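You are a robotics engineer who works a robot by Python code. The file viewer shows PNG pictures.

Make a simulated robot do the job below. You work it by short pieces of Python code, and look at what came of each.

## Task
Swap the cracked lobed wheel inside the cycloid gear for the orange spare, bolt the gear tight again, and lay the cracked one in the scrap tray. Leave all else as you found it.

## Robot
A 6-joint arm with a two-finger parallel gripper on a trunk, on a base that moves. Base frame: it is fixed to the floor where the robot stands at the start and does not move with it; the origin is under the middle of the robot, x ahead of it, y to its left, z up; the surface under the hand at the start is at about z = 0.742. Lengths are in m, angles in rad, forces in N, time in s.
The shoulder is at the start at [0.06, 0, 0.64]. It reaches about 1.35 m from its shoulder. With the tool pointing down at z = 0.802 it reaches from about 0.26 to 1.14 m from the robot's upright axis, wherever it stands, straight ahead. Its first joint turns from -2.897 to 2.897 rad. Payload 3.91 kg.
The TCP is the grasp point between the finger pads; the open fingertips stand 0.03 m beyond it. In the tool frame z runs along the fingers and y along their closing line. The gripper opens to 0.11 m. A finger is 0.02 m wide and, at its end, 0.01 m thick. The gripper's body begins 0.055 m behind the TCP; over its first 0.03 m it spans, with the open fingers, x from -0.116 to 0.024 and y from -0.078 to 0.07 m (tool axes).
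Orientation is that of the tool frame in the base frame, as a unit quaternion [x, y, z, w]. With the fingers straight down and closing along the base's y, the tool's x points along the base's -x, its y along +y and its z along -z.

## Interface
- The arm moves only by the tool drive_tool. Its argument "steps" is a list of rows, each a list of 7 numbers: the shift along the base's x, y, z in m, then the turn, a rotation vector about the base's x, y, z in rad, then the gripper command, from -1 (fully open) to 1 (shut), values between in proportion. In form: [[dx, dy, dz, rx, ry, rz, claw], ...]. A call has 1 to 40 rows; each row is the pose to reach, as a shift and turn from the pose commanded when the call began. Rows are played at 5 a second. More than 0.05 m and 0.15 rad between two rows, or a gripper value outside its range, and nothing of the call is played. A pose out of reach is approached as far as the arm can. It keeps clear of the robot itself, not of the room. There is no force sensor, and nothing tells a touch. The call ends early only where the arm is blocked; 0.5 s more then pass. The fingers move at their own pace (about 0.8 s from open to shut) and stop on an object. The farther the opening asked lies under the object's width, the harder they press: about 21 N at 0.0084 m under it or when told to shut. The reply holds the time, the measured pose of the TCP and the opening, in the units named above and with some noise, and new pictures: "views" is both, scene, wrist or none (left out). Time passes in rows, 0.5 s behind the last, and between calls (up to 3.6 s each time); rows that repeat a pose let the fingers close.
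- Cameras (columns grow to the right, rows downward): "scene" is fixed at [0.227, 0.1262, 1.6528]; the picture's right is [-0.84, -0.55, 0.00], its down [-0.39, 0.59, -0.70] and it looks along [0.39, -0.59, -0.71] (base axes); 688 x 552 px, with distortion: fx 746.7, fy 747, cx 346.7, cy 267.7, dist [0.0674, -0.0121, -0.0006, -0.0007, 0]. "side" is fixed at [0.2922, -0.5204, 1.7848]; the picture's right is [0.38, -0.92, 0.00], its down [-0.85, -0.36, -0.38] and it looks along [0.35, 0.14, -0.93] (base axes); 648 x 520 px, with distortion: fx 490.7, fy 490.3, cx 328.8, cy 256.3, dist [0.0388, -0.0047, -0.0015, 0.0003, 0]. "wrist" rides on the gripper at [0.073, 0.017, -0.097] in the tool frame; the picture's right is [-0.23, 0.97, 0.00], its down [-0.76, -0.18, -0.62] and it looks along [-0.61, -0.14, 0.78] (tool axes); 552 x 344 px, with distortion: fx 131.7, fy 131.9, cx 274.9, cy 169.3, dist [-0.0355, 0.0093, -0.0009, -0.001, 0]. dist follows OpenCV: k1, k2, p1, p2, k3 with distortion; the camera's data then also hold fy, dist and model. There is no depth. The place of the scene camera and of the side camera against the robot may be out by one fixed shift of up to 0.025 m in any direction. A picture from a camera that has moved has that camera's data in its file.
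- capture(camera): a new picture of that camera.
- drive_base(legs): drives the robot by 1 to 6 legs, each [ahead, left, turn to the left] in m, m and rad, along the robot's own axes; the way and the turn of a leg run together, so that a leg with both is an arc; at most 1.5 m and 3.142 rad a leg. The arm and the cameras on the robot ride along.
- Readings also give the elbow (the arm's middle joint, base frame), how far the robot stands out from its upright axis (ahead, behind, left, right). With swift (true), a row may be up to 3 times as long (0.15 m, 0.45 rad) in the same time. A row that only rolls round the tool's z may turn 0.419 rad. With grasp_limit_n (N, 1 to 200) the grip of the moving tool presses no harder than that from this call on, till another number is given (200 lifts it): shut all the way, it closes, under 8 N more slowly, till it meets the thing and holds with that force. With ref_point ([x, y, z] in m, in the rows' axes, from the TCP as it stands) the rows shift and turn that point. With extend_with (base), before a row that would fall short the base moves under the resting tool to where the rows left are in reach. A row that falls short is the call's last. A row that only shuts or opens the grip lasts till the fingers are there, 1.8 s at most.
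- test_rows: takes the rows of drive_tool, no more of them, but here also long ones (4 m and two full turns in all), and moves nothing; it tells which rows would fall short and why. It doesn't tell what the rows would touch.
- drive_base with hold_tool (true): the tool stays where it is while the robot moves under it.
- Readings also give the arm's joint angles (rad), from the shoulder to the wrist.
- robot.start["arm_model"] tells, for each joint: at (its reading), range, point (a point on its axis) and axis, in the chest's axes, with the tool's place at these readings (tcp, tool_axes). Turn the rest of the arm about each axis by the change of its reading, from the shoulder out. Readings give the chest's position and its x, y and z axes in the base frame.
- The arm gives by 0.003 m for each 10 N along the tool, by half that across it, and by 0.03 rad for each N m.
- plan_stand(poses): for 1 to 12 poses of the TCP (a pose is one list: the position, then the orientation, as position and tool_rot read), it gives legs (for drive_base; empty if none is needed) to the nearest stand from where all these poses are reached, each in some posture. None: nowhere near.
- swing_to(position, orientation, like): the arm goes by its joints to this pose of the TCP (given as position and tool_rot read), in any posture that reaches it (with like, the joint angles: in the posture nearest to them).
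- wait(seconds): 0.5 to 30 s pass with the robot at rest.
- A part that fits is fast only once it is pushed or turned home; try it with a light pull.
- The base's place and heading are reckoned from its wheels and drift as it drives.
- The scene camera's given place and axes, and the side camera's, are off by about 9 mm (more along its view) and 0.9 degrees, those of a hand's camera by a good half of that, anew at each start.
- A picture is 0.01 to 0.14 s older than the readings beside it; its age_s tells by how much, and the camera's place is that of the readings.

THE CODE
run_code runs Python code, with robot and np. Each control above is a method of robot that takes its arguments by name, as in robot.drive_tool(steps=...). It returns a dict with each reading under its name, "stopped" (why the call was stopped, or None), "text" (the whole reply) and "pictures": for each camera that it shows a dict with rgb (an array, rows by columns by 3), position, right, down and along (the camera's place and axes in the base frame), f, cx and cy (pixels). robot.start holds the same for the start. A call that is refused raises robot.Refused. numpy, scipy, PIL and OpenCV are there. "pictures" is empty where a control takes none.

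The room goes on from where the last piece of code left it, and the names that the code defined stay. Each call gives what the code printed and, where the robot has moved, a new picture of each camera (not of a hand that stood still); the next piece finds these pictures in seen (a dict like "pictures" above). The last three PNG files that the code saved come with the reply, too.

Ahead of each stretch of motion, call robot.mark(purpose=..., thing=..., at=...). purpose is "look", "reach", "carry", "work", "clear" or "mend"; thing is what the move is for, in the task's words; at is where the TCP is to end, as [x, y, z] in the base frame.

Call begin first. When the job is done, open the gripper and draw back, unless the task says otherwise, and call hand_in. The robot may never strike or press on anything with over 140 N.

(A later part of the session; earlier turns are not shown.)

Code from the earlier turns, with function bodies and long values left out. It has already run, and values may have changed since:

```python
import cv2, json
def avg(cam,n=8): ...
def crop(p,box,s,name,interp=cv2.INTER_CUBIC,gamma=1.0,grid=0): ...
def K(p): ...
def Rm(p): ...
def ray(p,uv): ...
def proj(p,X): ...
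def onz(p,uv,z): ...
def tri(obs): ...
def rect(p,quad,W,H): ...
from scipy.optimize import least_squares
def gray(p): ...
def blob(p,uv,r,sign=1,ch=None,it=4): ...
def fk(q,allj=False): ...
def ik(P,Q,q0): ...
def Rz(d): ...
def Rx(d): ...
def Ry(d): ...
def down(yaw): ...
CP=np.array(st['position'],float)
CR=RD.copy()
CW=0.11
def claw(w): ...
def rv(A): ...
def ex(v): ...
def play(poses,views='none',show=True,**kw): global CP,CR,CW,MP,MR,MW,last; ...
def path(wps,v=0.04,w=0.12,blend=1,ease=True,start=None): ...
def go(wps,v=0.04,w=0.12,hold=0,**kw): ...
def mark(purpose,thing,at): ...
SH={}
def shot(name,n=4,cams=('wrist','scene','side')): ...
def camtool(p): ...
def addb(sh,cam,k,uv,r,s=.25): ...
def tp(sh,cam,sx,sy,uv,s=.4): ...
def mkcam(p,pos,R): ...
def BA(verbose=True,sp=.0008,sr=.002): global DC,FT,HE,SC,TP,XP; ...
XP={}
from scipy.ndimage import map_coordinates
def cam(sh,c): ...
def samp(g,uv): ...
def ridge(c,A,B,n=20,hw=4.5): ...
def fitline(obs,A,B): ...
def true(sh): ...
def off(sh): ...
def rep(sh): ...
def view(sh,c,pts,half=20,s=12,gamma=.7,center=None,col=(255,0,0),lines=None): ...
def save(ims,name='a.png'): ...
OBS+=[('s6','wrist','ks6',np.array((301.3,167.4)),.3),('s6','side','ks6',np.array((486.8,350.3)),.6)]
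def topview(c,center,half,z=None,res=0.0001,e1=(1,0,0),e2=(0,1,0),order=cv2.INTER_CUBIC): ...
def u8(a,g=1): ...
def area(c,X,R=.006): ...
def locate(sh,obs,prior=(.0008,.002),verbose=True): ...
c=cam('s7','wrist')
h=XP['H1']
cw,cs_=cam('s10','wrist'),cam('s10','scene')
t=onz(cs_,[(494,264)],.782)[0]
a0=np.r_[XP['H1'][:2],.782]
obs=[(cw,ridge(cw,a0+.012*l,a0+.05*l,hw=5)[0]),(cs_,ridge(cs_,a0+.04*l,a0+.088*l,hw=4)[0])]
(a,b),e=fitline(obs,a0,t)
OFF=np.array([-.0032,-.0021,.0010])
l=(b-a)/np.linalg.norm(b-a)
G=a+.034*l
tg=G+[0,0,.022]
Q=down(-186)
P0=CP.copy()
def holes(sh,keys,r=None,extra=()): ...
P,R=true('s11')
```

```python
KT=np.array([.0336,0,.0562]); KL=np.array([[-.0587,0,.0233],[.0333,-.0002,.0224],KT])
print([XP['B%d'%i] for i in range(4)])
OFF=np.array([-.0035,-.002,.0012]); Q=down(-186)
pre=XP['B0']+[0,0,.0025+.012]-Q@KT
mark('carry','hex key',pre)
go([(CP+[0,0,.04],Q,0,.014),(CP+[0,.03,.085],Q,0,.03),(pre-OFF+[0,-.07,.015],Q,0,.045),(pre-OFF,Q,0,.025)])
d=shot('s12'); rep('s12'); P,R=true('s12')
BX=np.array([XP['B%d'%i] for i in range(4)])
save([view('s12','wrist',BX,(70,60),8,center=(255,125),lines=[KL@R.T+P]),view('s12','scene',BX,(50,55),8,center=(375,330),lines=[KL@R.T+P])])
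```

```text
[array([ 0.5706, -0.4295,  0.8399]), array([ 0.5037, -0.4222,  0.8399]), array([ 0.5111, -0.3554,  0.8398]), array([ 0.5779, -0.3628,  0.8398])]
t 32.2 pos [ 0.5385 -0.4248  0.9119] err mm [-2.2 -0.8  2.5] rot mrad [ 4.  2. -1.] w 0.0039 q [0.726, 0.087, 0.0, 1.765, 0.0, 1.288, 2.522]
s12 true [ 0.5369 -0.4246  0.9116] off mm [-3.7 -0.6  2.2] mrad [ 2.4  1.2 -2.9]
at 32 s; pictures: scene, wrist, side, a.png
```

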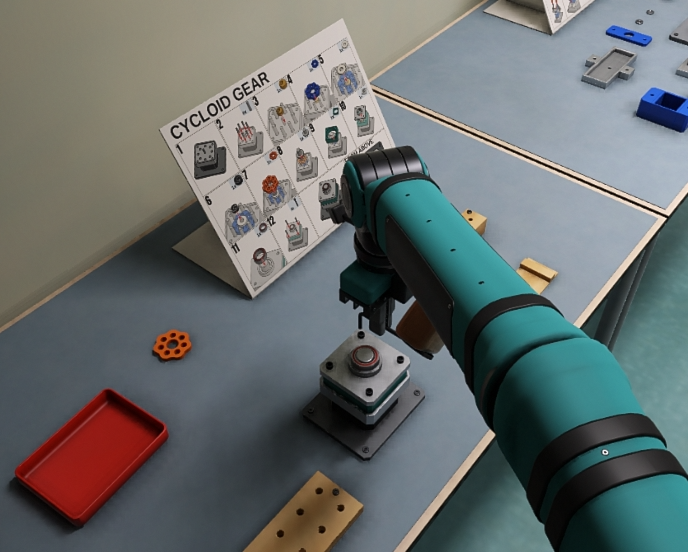

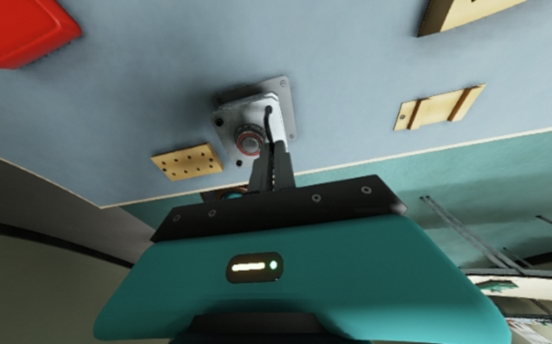

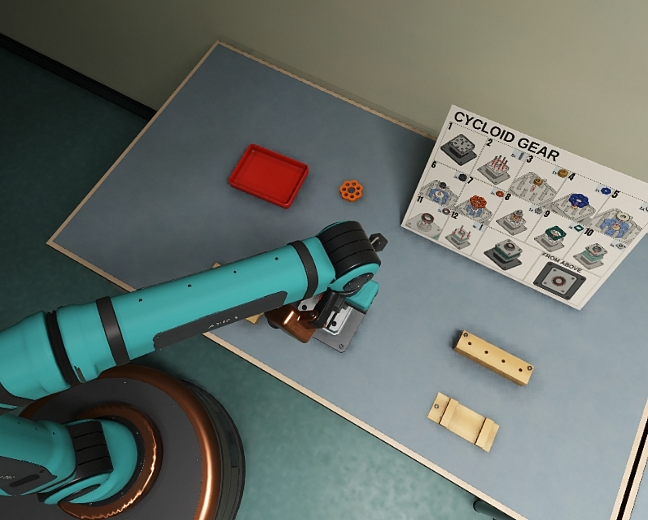

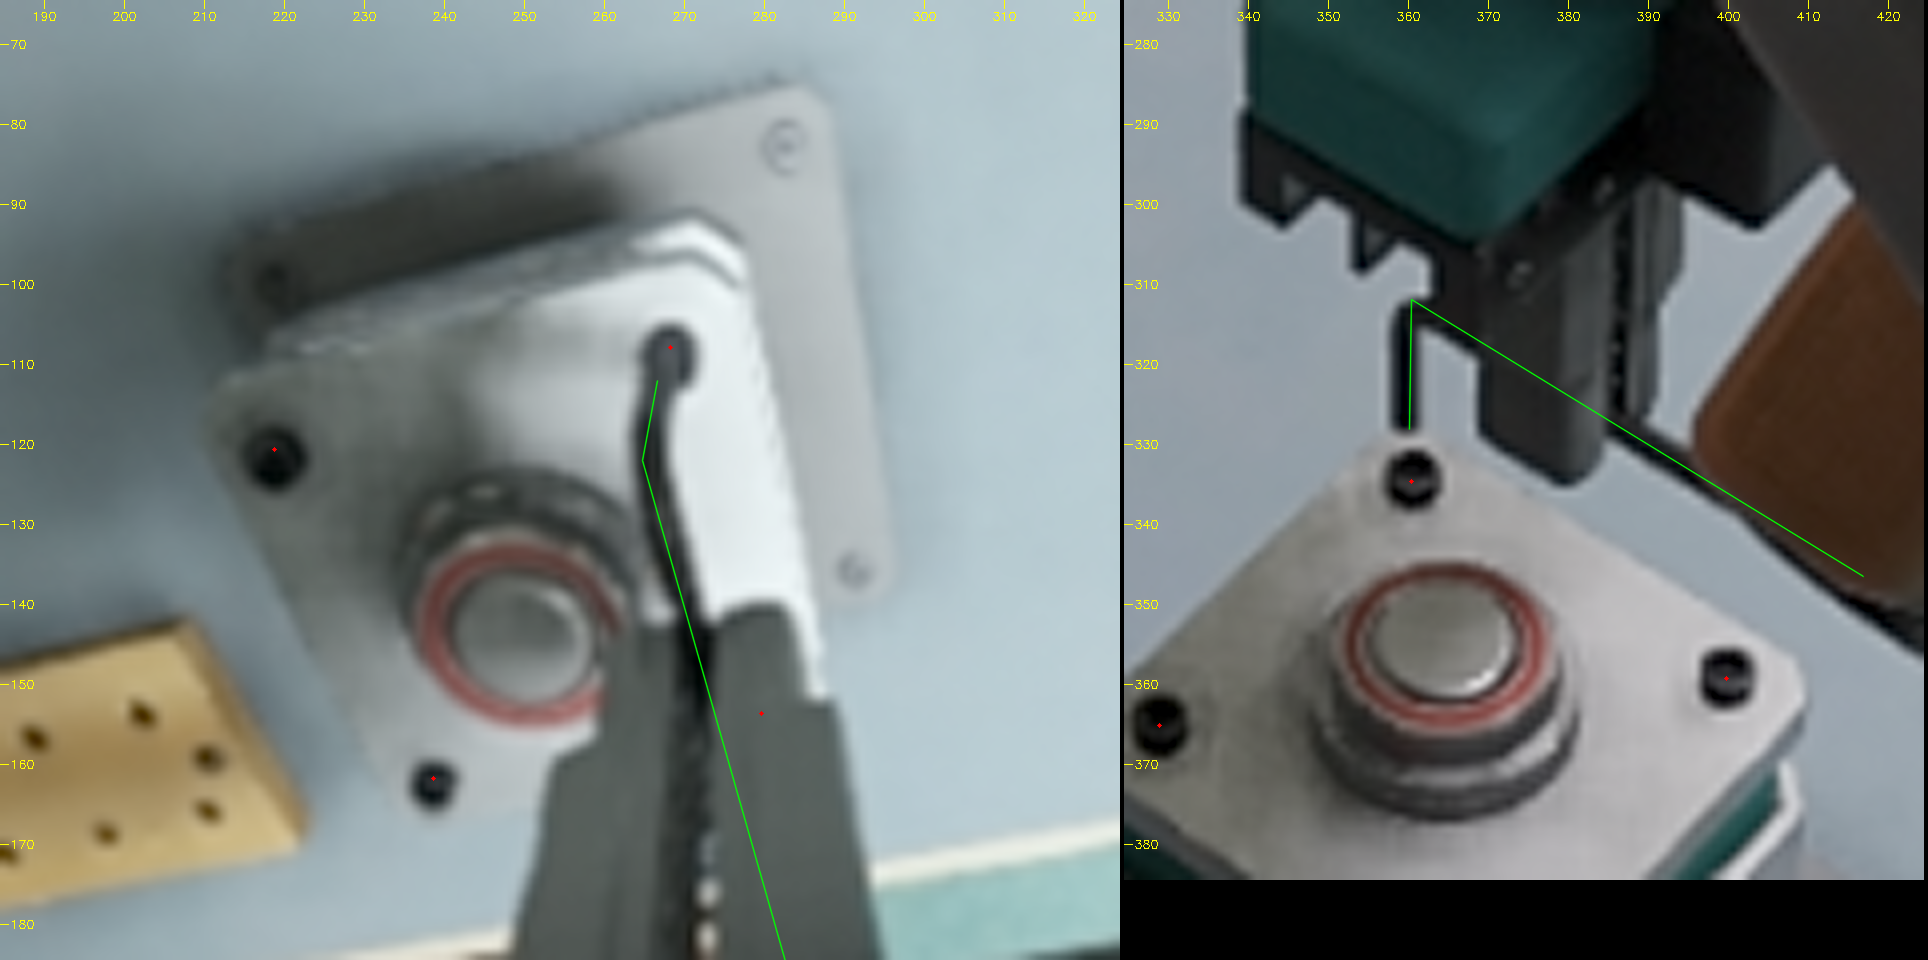

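```python
c=cam('s12','wrist')
for k,uv,r in [('B3',(218.7,121.7),5.2),('B2',(238.6,162.6),4),('P0',(202.2,153.8),2.8),('P1',(188.8,156.8),2.8),('P4',(210.4,165.8),2.5),('P5',(197.7,168.6),2.5),('G1',(291.3,135.7),0)]: addb('s12','wrist',k,uv,r,.25 if r else .5)
for k,r in [('P2',2.8),('P3',2.8),('P6',2.5),('P7',2.5),('Ks',3)]: addb('s12','wrist',k,proj(c,XP[k])[0]+[0,.7],r,.3 if k!='Ks' else .6)
def circfit(cams,C,r,feat,n=36,hw=2.2,mask=None,fixz=False,fixr=False,mode='ridge',it=3):
    C=np.array(C,float); th=np.linspace(0,2*np.pi,n,endpoint=False); U=np.c_[np.cos(th),np.sin(th),0*th]; s=np.linspace(-hw,hw,23)
    for _ in range(it):
        data=[]
        for ci,c in enumerate(cams):
            g=feat(c); uv=proj(c,C+r*U); tg=np.roll(uv,-1,0)-np.roll(uv,1,0); nn=np.c_[tg[:,1],-tg[:,0]]; nn/=np.linalg.norm(nn,axis=1,keepdims=True)
            nn*=np.sign((nn*(uv-uv.mean(0))).sum(1))[:,None]
            pr=samp(g,uv[:,None]+s[None,:,None]*nn[:,None])
            if mode!='ridge': pr=np.gradient(pr,axis=1)*(1 if mode=='up' else -1)
            w=np.clip(pr-(pr.max(1,keepdims=True)*.5+(pr.min(1,keepdims=True)*.5 if mode=='ridge' else 0)),0,None); o=(w*s).sum(1)/(w.sum(1)+1e-9); q=pr.max(1)
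            ok=q>.4*np.median(q)
            if mask is not None: ok&=mask(ci,uv,th)
            data.append((c,uv+o[:,None]*nn,nn,ok))
        def f(x): return np.concatenate([((proj(c,C+x[:3]+(r+x[3])*U)-m)*nn).sum(1)[ok] for c,m,nn,ok in data]+[[x[2]*(1e5 if fixz else 1),x[3]*(1e5 if fixr else 1)]])
        so=least_squares(f,np.zeros(4),loss='soft_l1',f_scale=.2,x_scale=.001); C=C+so.x[:3]; r+=so.x[3]
    return C,r,np.sqrt(np.mean(so.fun**2))
red=lambda c:(c['rgb'][...,0]-c['rgb'][...,1]).astype(np.float32)
GC=BX.mean(0)
C,r_,e=circfit([cam('s0','scene'),cam('s0','side'),cam('s2','wrist')],[GC[0],GC[1],.856],.016,red); print(C,r_,e,GC)
for sh,cn in [('s0','scene'),('s0','side'),('s2','wrist'),('s12','wrist')]:
    c=cam(sh,cn); Ci,ri,e=circfit([c],C,r_,red,fixz=True); print(sh,cn,Ci,ri,e); OBS.append((sh,cn,'RING',proj(c,Ci)[0],.12 if sh!='s12' else .2))
BA()
BX=np.array([XP['B%d'%i] for i in range(4)]); print(BX,BX.mean(0),XP['RING'])
```

```text
[ 0.5407 -0.3928  0.855 ] 0.015283276957482548 0.12844368187822458 [ 0.5408 -0.3925  0.8399]
s0 scene [ 0.5409 -0.3927  0.855 ] 0.01523348712985892 0.04982430195857599
s0 side [ 0.5408 -0.3928  0.855 ] 0.015190884493943168 0.05723823810781723
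s2 wrist [ 0.5405 -0.3929  0.855 ] 0.015329192786771693 0.05875590547438742
s12 wrist [ 0.5392 -0.3918  0.855 ] 0.01514316810222497 0.057337124577569565
s0 scene rms 0.15 []
s0 side rms 0.19 []
s0 wrist rms 0.27 [('B2', (-0.5, 0.5)), ((1, 1), (0.7, 0.6))]
s1 wrist rms 0.12 []
s2 wrist rms 0.31 [('B0', (-0.7, 0.1))]
s3 wrist rms 0.24 []
s1 scene rms 0.19 []
s2 scene rms 0.24 []
s3 scene rms 0.34 []
s4 wrist rms 0.09 []
s4 scene rms 0.31 []
s6 wrist rms 0.19 []
s6 side rms 0.2 []
s6 scene rms 0.18 []
s10 wrist rms 0.17 []
s7 wrist rms 0.04 []
s12 wrist rms 0.13 []
scene [-0.0046 -0.0007 -0.0138  0.0093 -0.0048 -0.0017] side [-0.0057  0.0015 -0.0081  0.0117  0.0087  0.0106] he [-0.0018  0.0016 -0.0052 -0.0015  0.009   0.0044] ft [-0.0005  0.0012 -0.0002]
sd he [0.0004 0.0003 0.0006 0.0015 0.002  0.0015 0.0002 0.0002 0.0005]
s0 d [-0.3711 -0.0626  0.0096 -0.1176  0.6503  0.2233] vs cmd [-2.4567 -0.1113  0.3786] [-0.9676  2.6446  0.6867]
s1 d [ 0.745   0.0115 -0.0421  0.2124 -0.2699  1.238 ] vs cmd [-2.5865 -0.6388  0.931 ] [-0.1639  3.5512  1.8887]
s10 d [-0.4986 -0.7221  0.1912 -0.3041  0.126  -0.806 ] vs cmd [-3.6176 -2.2952  0.574 ] [ 3.1244  0.7903 -1.9612]
s12 d [ 0.6267 -0.3142 -0.1742  0.041  -0.0449 -0.3983] vs cmd [-3.0936 -0.9127  2.0513] [ 2.4602  1.1671 -3.2704]
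s2 d [-0.5998  0.3254  0.3743 -0.0487  0.7915 -0.7843] vs cmd [-4.7667 -2.3103  1.9672] [ 1.3638  1.0098 -2.5385]
s3 d [ 0.3621  0.023   0.2574 -0.0003  0.0591 -0.2919] vs cmd [-2.7501 -2.5318  0.2563] [ 4.2314 -1.4816 -0.9775]
s4 d [-0.8441  0.6211 -0.3618 -0.068   0.337   1.2454] vs cmd [-3.9877 -1.3496  1.543 ] [ 3.7321  0.5309 -0.5685]
s6 d [ 0.0116 -0.2147 -0.2994  0.0639 -0.6831  0.0384] vs cmd [-2.8797 -1.6918  0.9239] [ 2.2091  0.542  -0.9454]
s7 d [ 0.5652  0.3044  0.0769  0.0844 -0.1706  0.0139] vs cmd [-3.2529 -2.1083  1.3731] [ 3.2522  1.4018 -2.8905]
[[ 0.5702 -0.4292  0.8404]
 [ 0.5034 -0.4219  0.8404]
 [ 0.5108 -0.3551  0.8403]
 [ 0.5776 -0.3625  0.8403]] [ 0.5405 -0.3922  0.8404] [ 0.5404 -0.3924  0.8556]
at 32 s; pictures: none, as the robot has not moved
```

```python
P,R=true('s12'); cw,cs_=cam('s12','wrist'),cam('s12','scene'); kw=KL@R.T+P; print(kw)
uvS,w1=ridge(cs_,kw[1]*.72+kw[2]*.28,kw[1]*.1+kw[2]*.9,12,hw=4); uvW,w2=ridge(cw,kw[1]*.55+kw[2]*.45,kw[1]*.3+kw[2]*.7,6,hw=4.5); print(uvS,uvW,w1,w2)
(a,b),e=fitline([(cs_,uvS),(cw,uvW)],kw[1],kw[2]); print(a,b,e,R.T@(a-P),R.T@(b-P))
uvL,_=ridge(cw,kw[1]*.9+kw[0]*.1,kw[1]*.78+kw[0]*.22,6,hw=4.5); print(onz(cw,uvL,kw[1][2]), (onz(cw,uvL,kw[1][2])-P)@R)
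g=gray(cs_); zz=np.linspace(-.006,.006,13); print(np.c_[b[2]+zz,samp(g,proj(cs_,b+zz[:,None]*[0,0,1]))])
save([view('s12','wrist',[BX[0],b],16,24,center=(267,116),lines=[[a,b]]),view('s12','scene',[BX[0],b],16,24,center=(361,325),lines=[[a,b]])])
```

```text
[[ 0.4792 -0.4186  0.8883]
 [ 0.5707 -0.4283  0.889 ]
 [ 0.5709 -0.4284  0.8552]]
[[359.5352 316.2943]
 [359.5721 317.2167]
 [359.6137 318.1366]
 [359.6398 319.0539]
 [359.6372 319.9684]
 [359.6373 320.8805]
 [359.6349 321.7901]
 [359.6325 322.6973]
 [359.6351 323.6021]
 [359.6356 324.5045]
 [359.6386 325.4044]
 [359.6471 326.3021]] [[265.8304 117.2042]
 [265.9046 116.6961]
 [266.0035 116.2027]
 [266.1162 115.7218]
 [266.2278 115.2503]
 [266.3379 114.7877]] 3.9516825554636674 5.154397662342543
[ 0.5718 -0.429   0.889 ] [ 0.5716 -0.4292  0.8552] 0.017513250816584922 [0.0345 0.0004 0.0224] [0.0344 0.0007 0.0562]
[[ 0.5615 -0.4272  0.889 ]
 [ 0.5594 -0.4271  0.889 ]
 [ 0.5572 -0.427   0.889 ]
 [ 0.555  -0.4268  0.889 ]
 [ 0.5528 -0.4267  0.889 ]
 [ 0.5506 -0.4264  0.889 ]] [[ 0.0241 -0.0002  0.0224]
 [ 0.0219 -0.0002  0.0224]
 [ 0.0197 -0.      0.0224]
 [ 0.0175  0.      0.0224]
 [ 0.0154  0.0002  0.0224]
 [ 0.0132  0.0001  0.0224]]
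[[  0.8492 131.1015]
 [  0.8502 127.4653]
 [  0.8512 104.7082]
 [  0.8522  74.7965]
 [  0.8532  39.6267]
 [  0.8542  16.4753]
 [  0.8552   7.8681]
 [  0.8562   2.4429]
 [  0.8572   3.3028]
 [  0.8582   3.9525]
 [  0.8592   3.8778]
 [  0.8602   3.848 ]
 [  0.8612   4.1719]]
at 32 s; pictures: a.png
```

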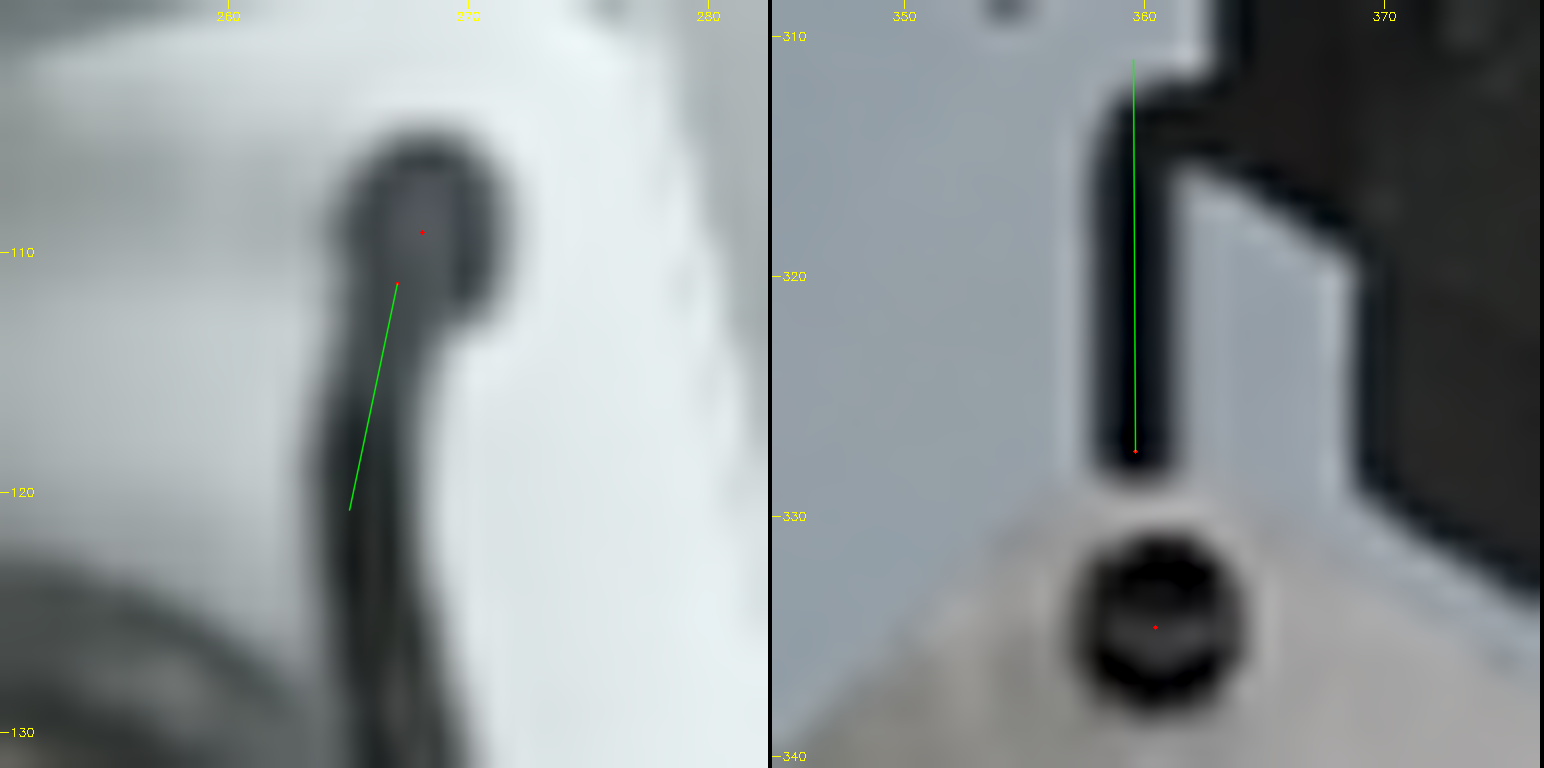

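```python
KT=np.array([.0344,.0007,.0564]); KL=np.array([[-.0583,0,.0233],[.0345,.0004,.0224],KT])
def fingermask(c,sh):
    pass
def gearloc(sh,bolts=(0,1,2,3),ring=True,far=True,verbose=True):
    TP.pop(sh,None); 
    for it in range(2):
        c=cam(sh,'wrist'); P,R=true(sh); obs=[]; names=[]
        def free(X,m=0.006):
            # not hidden by the fingers, the body or the held thing
            o=R.T@(c['position']-P); x=R.T@(X-P); t=np.linspace(0,1,200)[:,None]; q=o+(x-o)*t; w=SH[sh]['MW']/2
            hit=(abs(q[:,0])<.01+m)&(abs(q[:,1])>w-m)&(abs(q[:,1])<w+.016+m)&(q[:,2]<.03+m*.5)
            hit|=(q[:,0]<.024+m*.3)&(abs(q[:,1])<.08)&(q[:,2]<-.055)
            u=proj(c,X)[0]; return (not hit.any()) and 8<u[0]<544 and 8<u[1]<336 and (X-c['position'])@c['along']>0
        def hid(X):
            t=np.linspace(0,1,300)[:,None]; q=c['position']+(X-c['position'])*t-np.r_[GC[:2],0]; q=q@Rz(-6.3)
            return ((abs(q[:,0])<.052)&(abs(q[:,1])<.052)&(q[:,2]<.845)).any()
        def add(k,X,rad,sg):
            u=proj(c,X)[0]; rp=np.linalg.norm(proj(c,X+rad*np.array([[1,0,0],[0,1,0],[.7,.7,0],[.7,-.7,0]]))-u,axis=1).max()
            obs.append((X,blob(c,u,rp+1.3,it=6),sg)); names.append(k)
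        for i in bolts:
            if free(BX[i],.005): add('B%d'%i,BX[i],.0046,.25)
        if far:
            for k in ['P%d'%i for i in range(8)]+['H%d'%i for i in range(4)]:
                if k not in BUSY and free(XP[k]) and not hid(XP[k]) and np.linalg.norm(XP[k]-c['position'])<.42: add(k,XP[k],.004 if k[0]=='P' else .003,.4)
        if ring:
            Ci,ri,e=circfit([c],XP['RING'],.01525,red,fixz=True,fixr=True)
            if e<.25: obs.append((XP['RING'],proj(c,Ci)[0],.15)); names.append('RING')
        if it==1 and verbose: print(names)
        locate(sh,obs,verbose=verbose and it==1)
BUSY=set()
def keyrep(sh,i,dz=0):
    P,R=true(sh); kw=KL@R.T+P; cs_=cam(sh,'scene'); cw=cam(sh,'wrist')
    print('tip - bolt top mm',((kw[2]-BX[i]-[0,0,.0025+dz])*1e3).round(1))
    for nm,c,t0,t1,hw in (('scene',cs_,.3,.6,4),('wrist',cw,.3,.5,4.5)):
        A=kw[1]+(kw[2]-kw[1])*t0;B=kw[1]+(kw[2]-kw[1])*t1
        try:
            uv,wd=ridge(c,A,B,6,hw); n=np.cross(A-c['position'],B-c['position']); n/=np.linalg.norm(n); dist=np.linalg.norm(A-c['position'])
            print(nm,'leg seen off model mm',((ray(c,uv)@n)*dist*1e3).mean().round(2),'along',n.round(2),'w',round(wd,1))
        except Exception as e: print(nm,e)
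    save([view(sh,'wrist',[BX[i],kw[2]],(24,28),14,center=(267,120),lines=[kw],gamma=.6),view(sh,'scene',[BX[i],kw[2]],(34,28),14,center=proj(cs_,kw[1])[0]+[8,10],lines=[kw],gamma=.6)])
mark('work','bolts',CP+[-.0014,0,-.014])
go([(CP+[-.0014,0,-.0105],None,None,.006)])
d=shot('s13'); gearloc('s13',bolts=(1,2,3)); rep('s13'); keyrep('s13',0)
```

```text
t 33.0 pos [ 0.5375 -0.4237  0.9004] err mm [-1.8  0.3  1.5] rot mrad [ 4.  2. -1.] w 0.0039 q [0.728, 0.089, 0.0, 1.78, 0.002, 1.271, 2.52]
['B2', 'B3', 'P0', 'P1', 'P2', 'P3', 'P4', 'P5', 'P6', 'P7', 'RING']
locate [-0.2 -0.2  0.6  1.5  0.3  0.7] res [[0.2, 0.2], [-0.1, 0.1], [-0.0, -0.4], [-0.1, -0.2], [-0.2, -0.1], [-0.0, 0.1], [-0.1, 0.3], [-0.0, 0.2], [0.1, 0.2], [0.0, 0.1], [0.0, -0.1]]
s13 true [ 0.5363 -0.4248  0.9011] off mm [-3.  -0.7  2.1] mrad [ 1.8  2.2 -2.6]
tip - bolt top mm [0.  0.1 1.6]
scene leg seen off model mm -0.1 along [ 0.84  0.54 -0.01] w 3.9
wrist leg seen off model mm -0.03 along [-0.56 -0.83  0.01] w 5.2
at 33 s; pictures: scene, wrist, side, a.png
```

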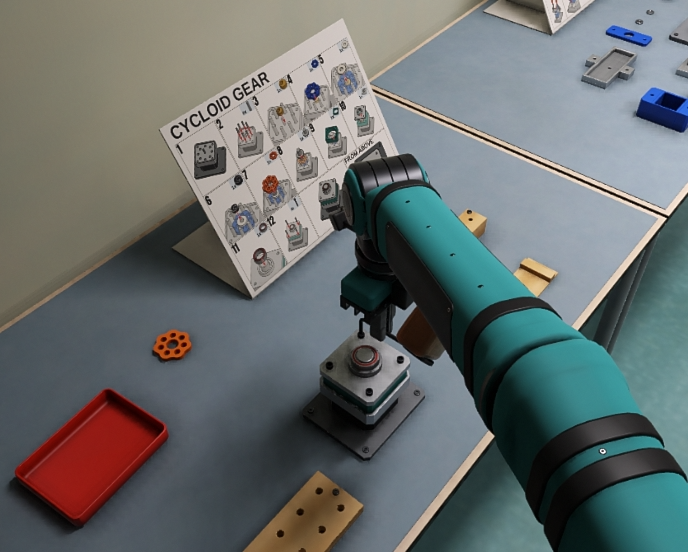

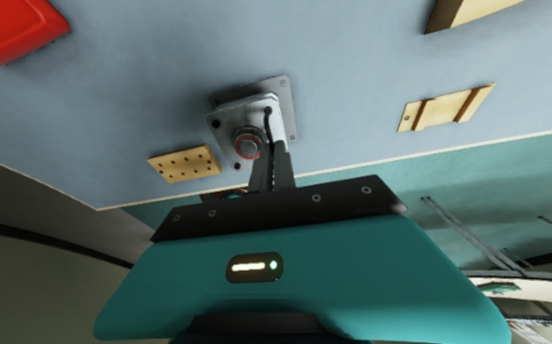

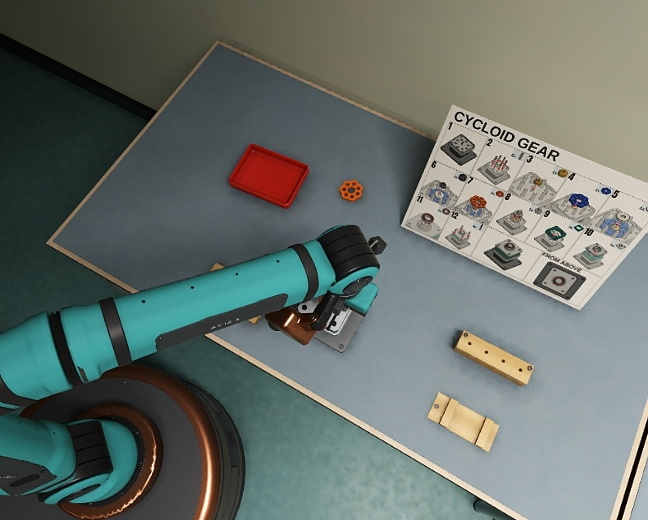

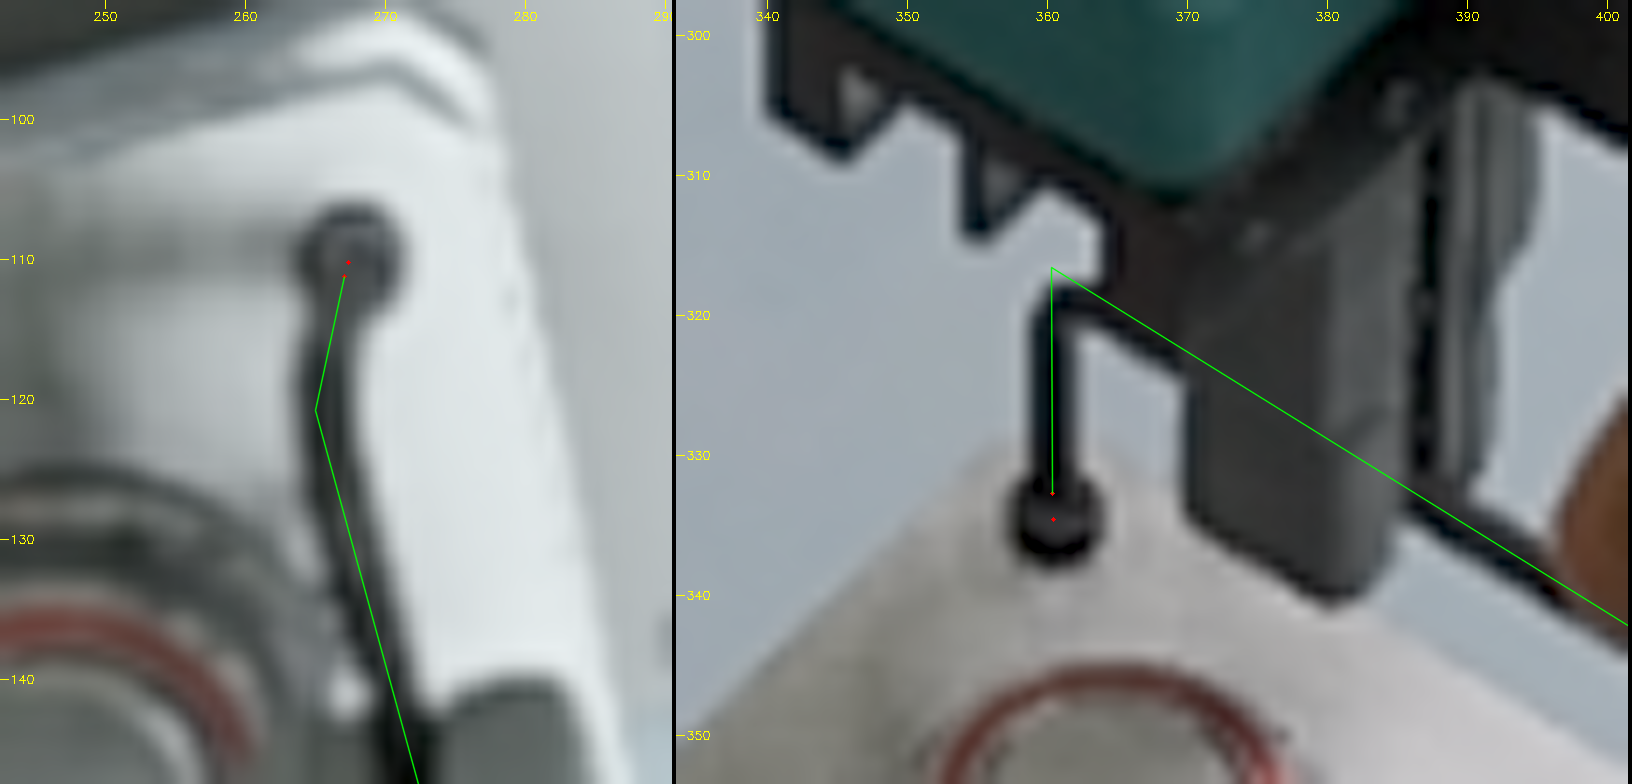

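```python
def shift(a,b,box,init=(0,0)):
    ga,gb=gray(a),gray(b); x0,y0,x1,y1=[int(v) for v in box]; ga=cv2.GaussianBlur(ga,(0,0),.7); gb=cv2.GaussianBlur(gb,(0,0),.7)
    yy,xx=np.mgrid[y0:y1,x0:x1]; T=ga[yy,xx]
    def f(x): return (map_coordinates(gb,[yy+x[1],xx+x[0]],order=3,mode='nearest',prefilter=False)*x[2]+x[3]-map_coordinates(ga,[yy,xx],order=3,prefilter=False)).ravel()
    s=least_squares(f,[init[0],init[1],1,0],loss='soft_l1',f_scale=4,diff_step=None); return s.x[:2].round(2)
go([(CP+[0,0,-.0036],None,None,.002)])
d=shot('s14'); gearloc('s14',bolts=(1,2,3)); rep('s14'); keyrep('s14',0)
A,B=SH['s13']['scene'],SH['s14']['scene']
print('px per mm down',proj(SC,[0.57,-.429,.879])-proj(SC,[0.57,-.429,.88]))
print('body',shift(A,B,(336,296,362,313),(0,1)),'bend',shift(A,B,(355,317,368,329),(0,1)),'long',shift(A,B,(389,333,395,342),(0,1)))
print('in hand',shift(SH['s13']['wrist'],SH['s14']['wrist'],(260,116,273,127)))
```

```text
t 33.9 pos [ 0.5372 -0.4255  0.8983] err mm [-2.1 -1.5  3. ] rot mrad [ 2. -0. -1.] w 0.0039 q [0.73, 0.091, 0.0, 1.785, 0.003, 1.264, 2.517]
['B2', 'B3', 'P0', 'P1', 'P2', 'P3', 'P4', 'P5', 'P6', 'P7', 'RING']
locate [-0.3 -0.7  0.2  0.1  0.   0.3] res [[0.2, 0.3], [-0.1, 0.1], [0.1, -0.5], [-0.3, -0.4], [-0.2, -0.1], [-0.0, -0.1], [-0.0, 0.2], [-0.0, 0.2], [0.3, 0.2], [0.0, -0.0], [0.0, -0.1]]
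s14 true [ 0.5364 -0.4257  0.898 ] off mm [-2.9 -1.7  2.7] mrad [ 3.3  0.6 -2.3]
tip - bolt top mm [ 0.2 -0.7 -1.4]
scene leg seen off model mm 0.03 along [ 0.84  0.54 -0.01] w 4.0
wrist leg seen off model mm 0.01 along [-0.56 -0.83  0.01] w 5.2
px per mm down [[-0.0032  0.4888]]
body [0.62 1.37] bend [0.18 1.25] long [0. 1.]
in hand [-0.02  0.01]
at 34 s; pictures: scene, wrist, side, a.png
```

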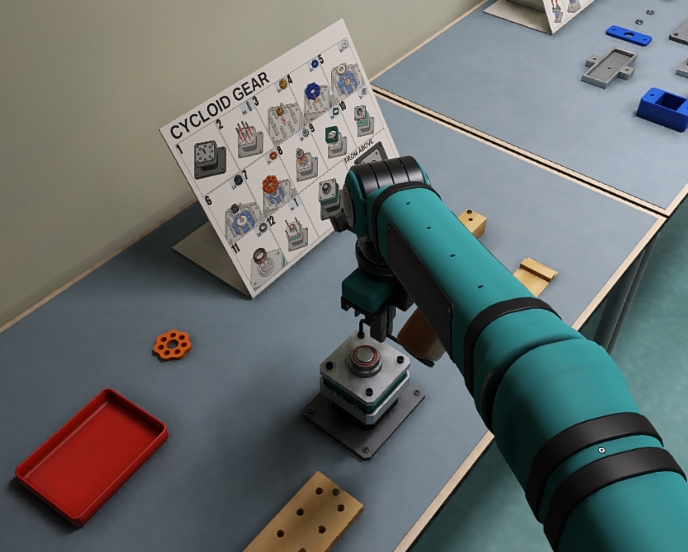

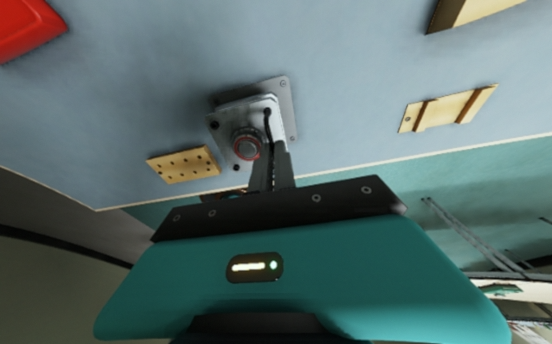

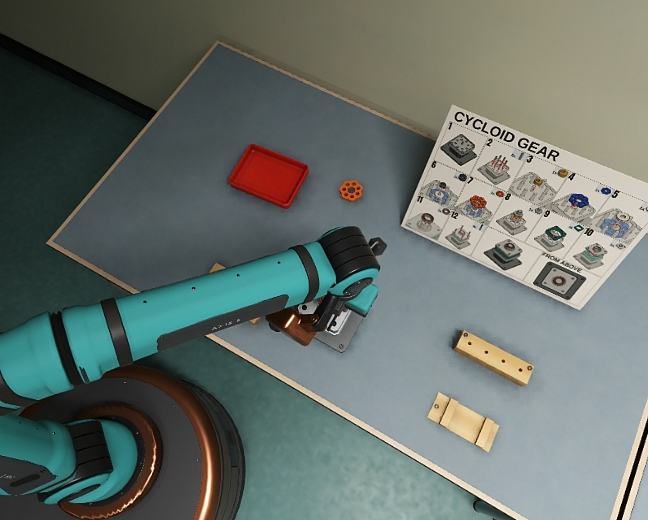

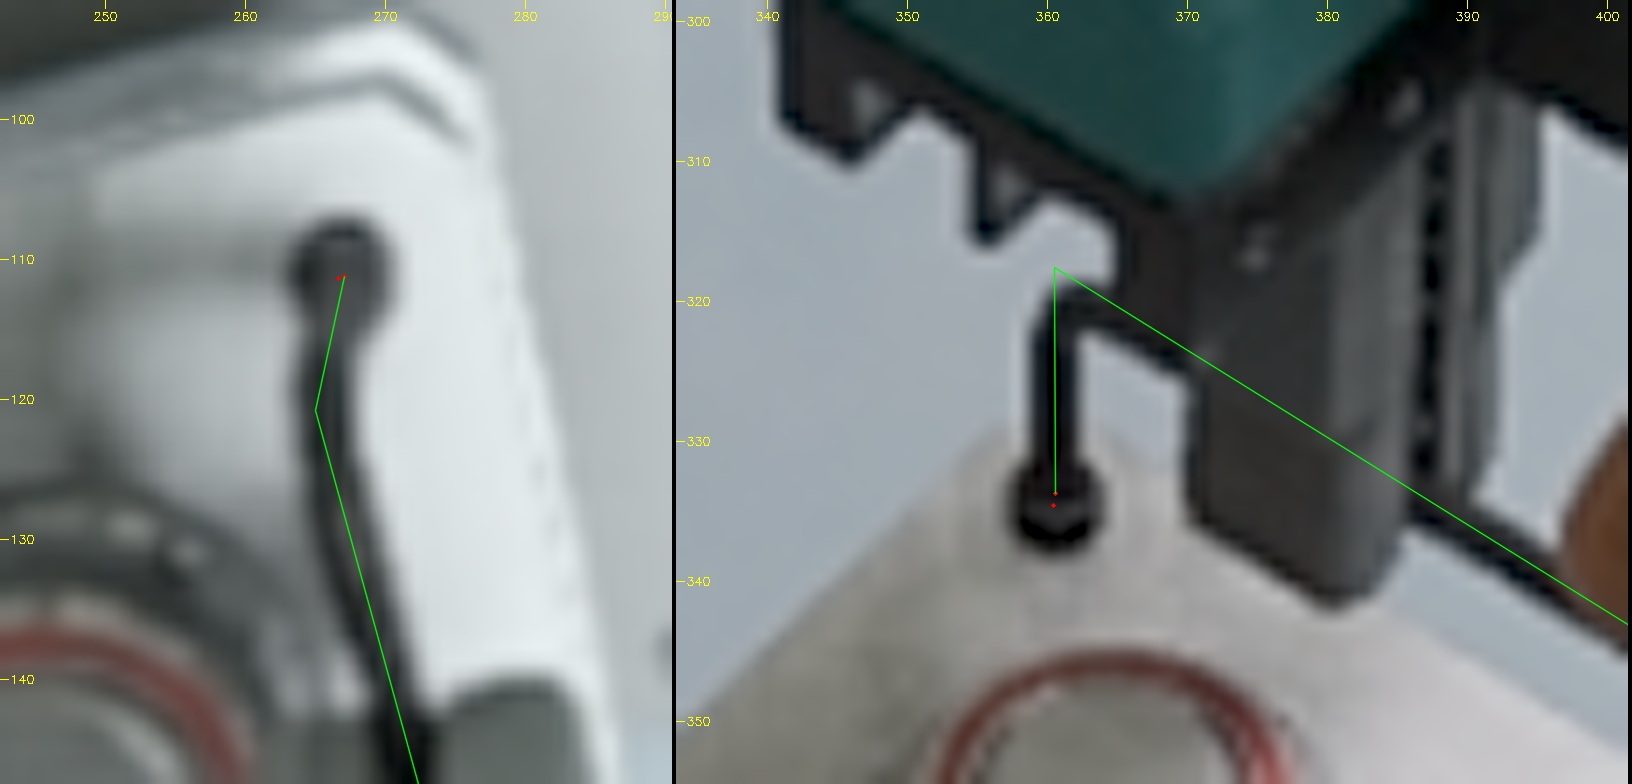

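```python
go([(CP+[0,.0004,-.002],None,None,.002)])
d=shot('s15'); gearloc('s15',bolts=(1,2,3)); rep('s15'); keyrep('s15',0)
A,B=SH['s14']['scene'],SH['s15']['scene']
print('body',shift(A,B,(336,297,362,314),(0.01,.5)),'bend',shift(A,B,(355,318,368,329),(0.01,.5)),'long',shift(A,B,(389,333,395,343),(0.01,.5)))
print('in hand',shift(SH['s13']['wrist'],SH['s15']['wrist'],(260,117,273,127)))
```

```text
t 34.5 pos [ 0.5368 -0.4242  0.8967] err mm [-2.5 -0.6  3.4] rot mrad [-0. -6. -1.] w 0.0039 q [0.73, 0.091, 0.0, 1.789, 0.003, 1.257, 2.519]
['B2', 'B3', 'P0', 'P1', 'P2', 'P3', 'P4', 'P5', 'P6', 'P7', 'RING']
locate [-0.1 -0.1  0.2  1.   0.5  1.3] res [[0.3, 0.2], [-0.0, 0.1], [-0.1, -0.4], [-0.2, -0.1], [-0.1, 0.1], [0.0, 0.0], [0.3, 0.4], [-0.1, 0.1], [0.1, 0.2], [0.0, 0.1], [-0.0, -0.1]]
s15 true [ 0.536  -0.4257  0.8965] off mm [-3.2 -2.1  3.2] mrad [ 0.3 -3.7 -3.2]
tip - bolt top mm [ 0.1 -0.9 -2.7]
scene leg seen off model mm 0.12 along [ 0.84  0.54 -0.  ] w 3.8
wrist leg seen off model mm -0.06 along [-0.56 -0.83  0.01] w 5.3
body [0.2  1.35] bend [0.08 0.9 ] long [-0.04  1.05]
in hand [-0.08  0.4 ]
at 35 s; pictures: scene, wrist, side, a.png
```

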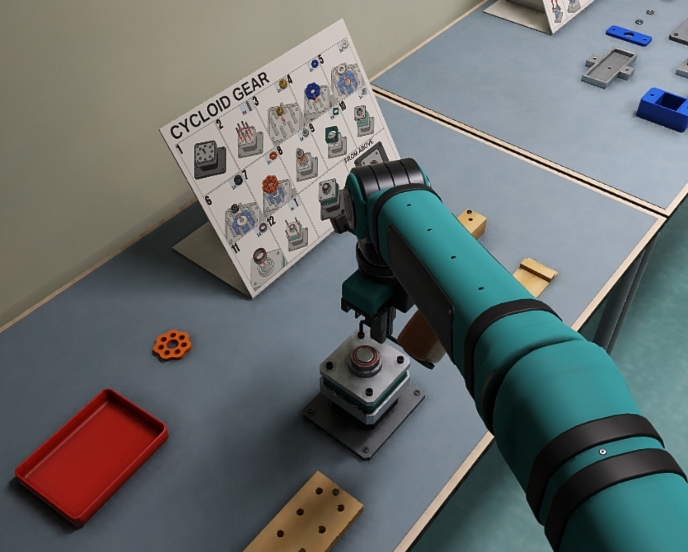

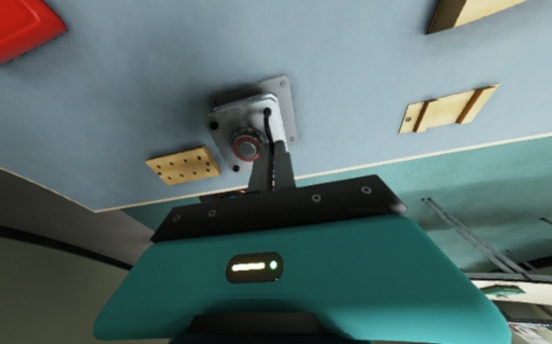

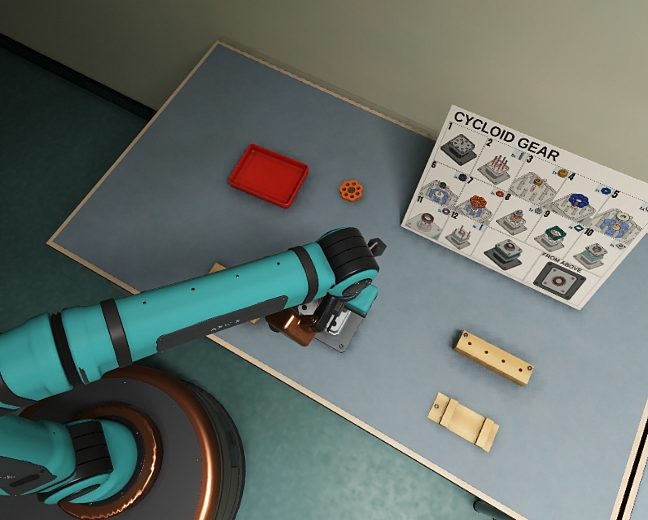

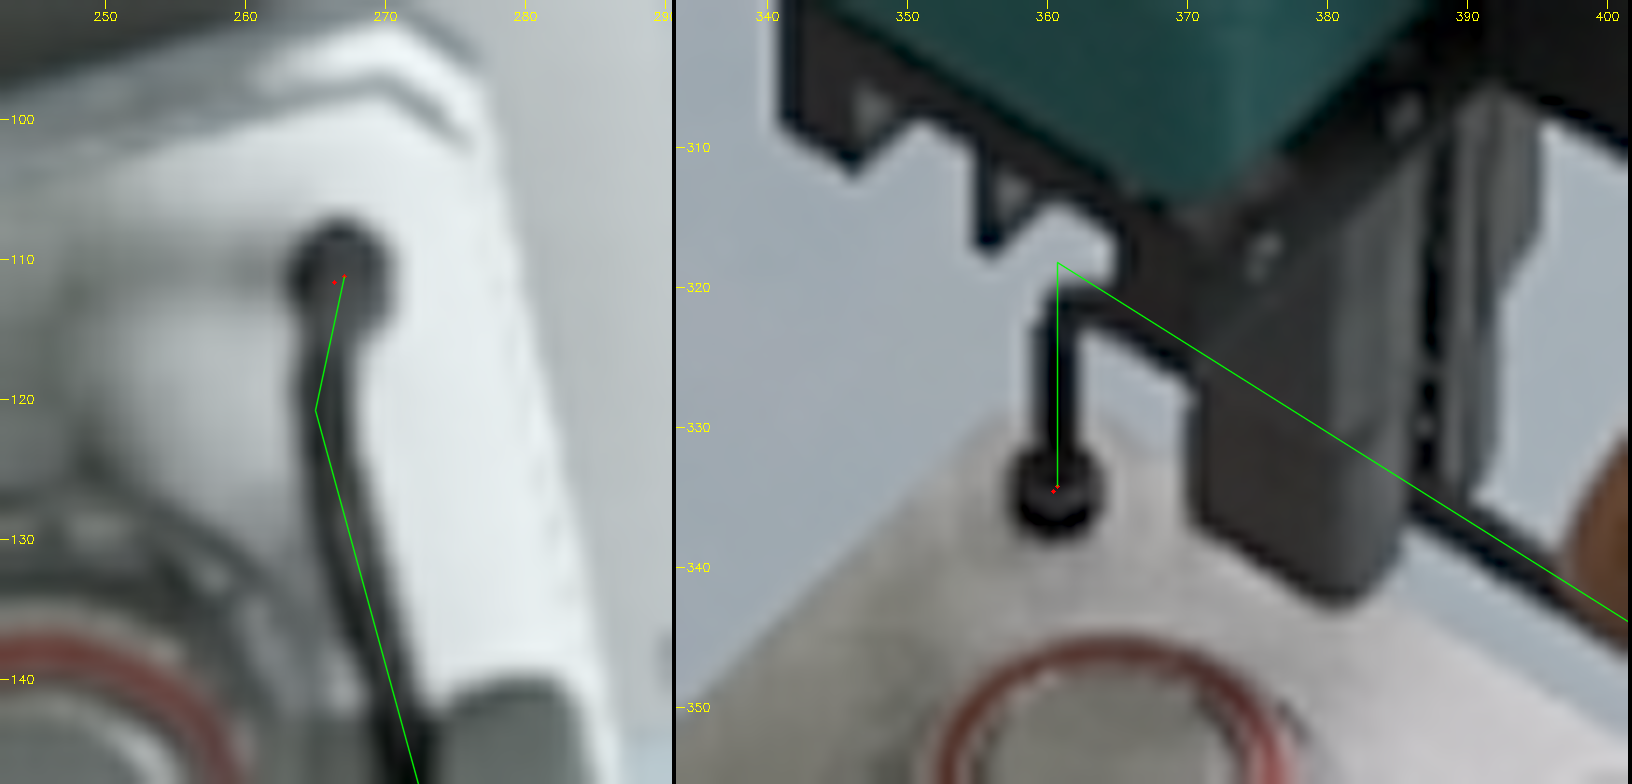

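```python
def yawof(R): return np.degrees(np.arctan2(-R[1,0],-R[0,0]))
def arc(deg,step=6,dz=0,pivot=None,w=None,ease=False):
    A=CP+CR@KT if pivot is None else pivot; n=int(np.ceil(abs(deg)/step)); out=[]
    for t in np.arange(1,n+1)/n:
        Rr=Rz(deg*t); out.append((A+Rr@(CP-A)+[0,0,dz*t],Rr@CR,CW if w is None else w))
    return out
play(arc(12,3,dz=.0004))
d=shot('s16'); gearloc('s16',bolts=(1,2,3)); rep('s16'); keyrep('s16',0)
print('in hand',shift(SH['s13']['wrist'],SH['s16']['wrist'],(260,117,273,127)))
```

```text
t 36.0 pos [ 0.536  -0.4316  0.8966] err mm [-3.1 -0.8  2.9] rot mrad [ 0. -4. -3.] w 0.0039 q [0.737, 0.098, 0.0, 1.782, 0.002, 1.257, 2.302]
['B2', 'B3', 'P0', 'P1', 'P2', 'P3', 'P4', 'P5', 'P6', 'P7', 'H0', 'H1', 'H2', 'RING']
locate [ 0.3 -0.7 -0.6  1.2  0.2 -0.4] res [[0.1, 0.1], [-0.2, 0.0], [-0.1, -0.1], [-0.1, -0.2], [-0.0, -0.1], [0.0, -0.0], [0.1, 0.2], [-0.1, -0.0], [0.1, 0.1], [0.0, 0.0], [-0.2, 0.1], [-0.1, 0.1], [0.1, -0.2], [0.1, -0.1]]
s16 true [ 0.5359 -0.4328  0.8961] off mm [-3.2 -2.   2.4] mrad [-0.4 -4.6 -2.8]
tip - bolt top mm [ 0.3 -0.8 -3.1]
scene leg seen off model mm 0.02 along [ 0.85  0.53 -0.  ] w 3.8
wrist leg seen off model mm -0.03 along [-0.38 -0.93  0.01] w 5.3
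in hand [-0.05 -0.17]
at 36 s; pictures: scene, wrist, side, a.png
```

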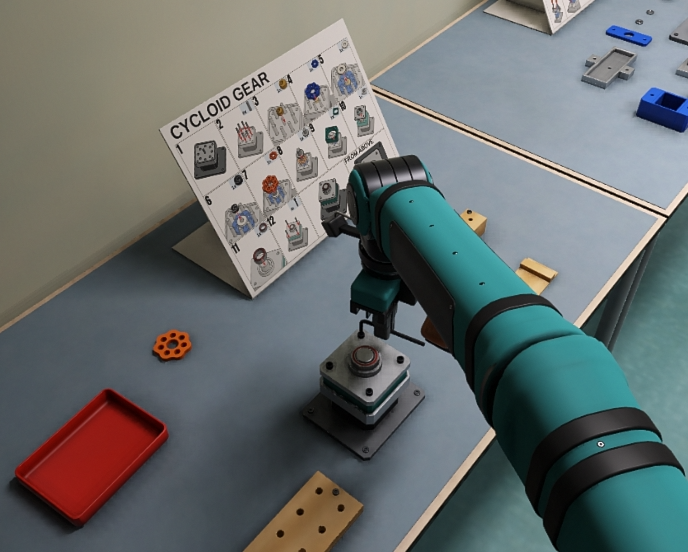

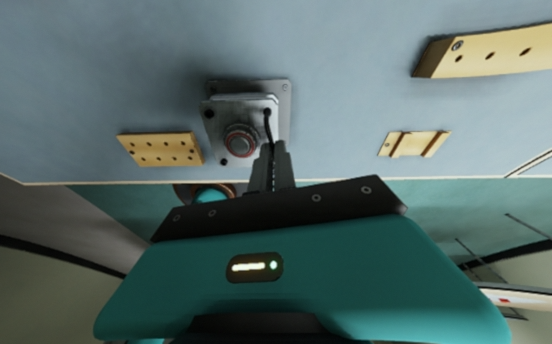

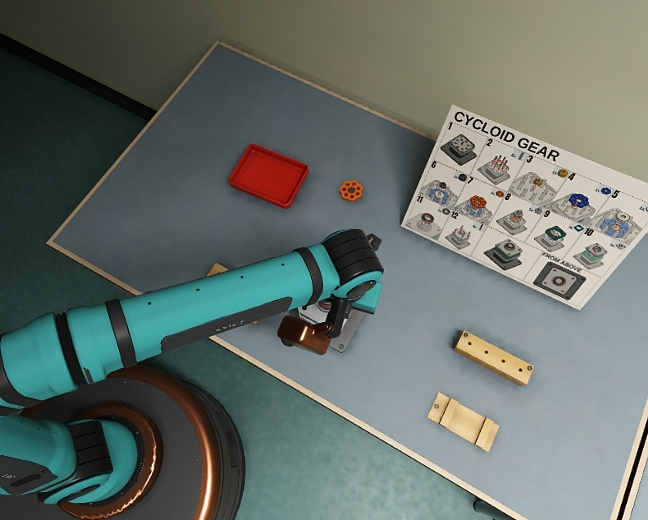

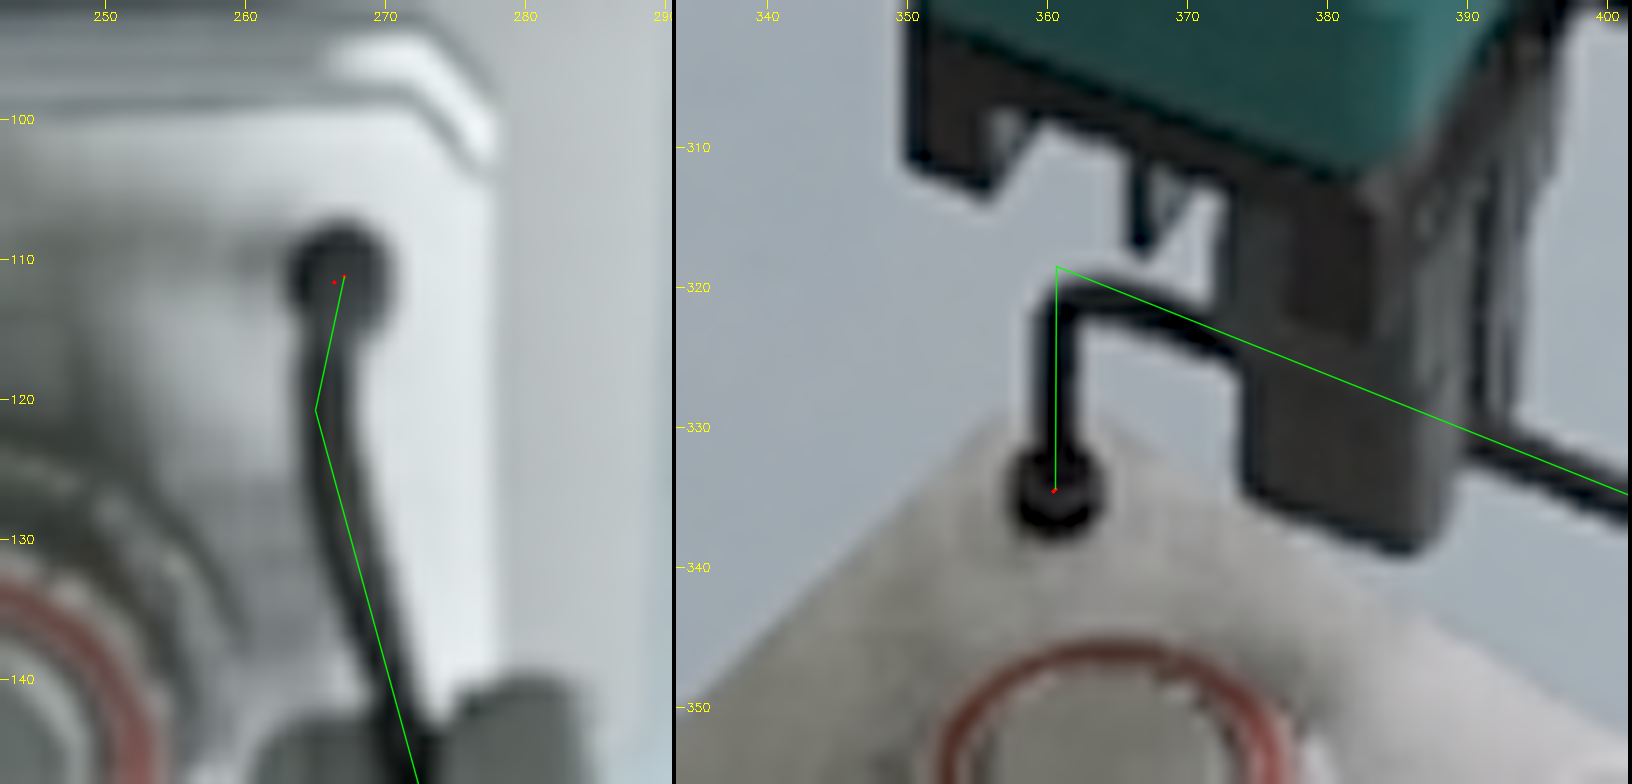

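```python
play(arc(15,3,dz=0))
d=shot('s17'); gearloc('s17',bolts=(1,2,3),verbose=False); rep('s17'); keyrep('s17',0)
print('in hand',shift(SH['s13']['wrist'],SH['s17']['wrist'],(260,117,273,127),(.01,.01)))
```

```text
t 37.5 pos [ 0.5387 -0.4398  0.8959] err mm [-2.3 -0.2  2.2] rot mrad [-1. -4.  2.] w 0.0039 q [0.745, 0.11, 0.0, 1.766, 0.003, 1.26, 2.028]
s17 true [ 0.538  -0.4414  0.8962] off mm [-3.1 -1.9  2.5] mrad [ 1.6 -3.5 -0.1]
tip - bolt top mm [ 0.3 -0.5 -3. ]
scene leg seen off model mm -0.14 along [ 0.85  0.53 -0.  ] w 4.0
wrist leg seen off model mm -0.37 along [-0.12 -0.99  0.01] w 5.7
in hand [-0.04  0.03]
at 37 s; pictures: scene, wrist, side, a.png
```

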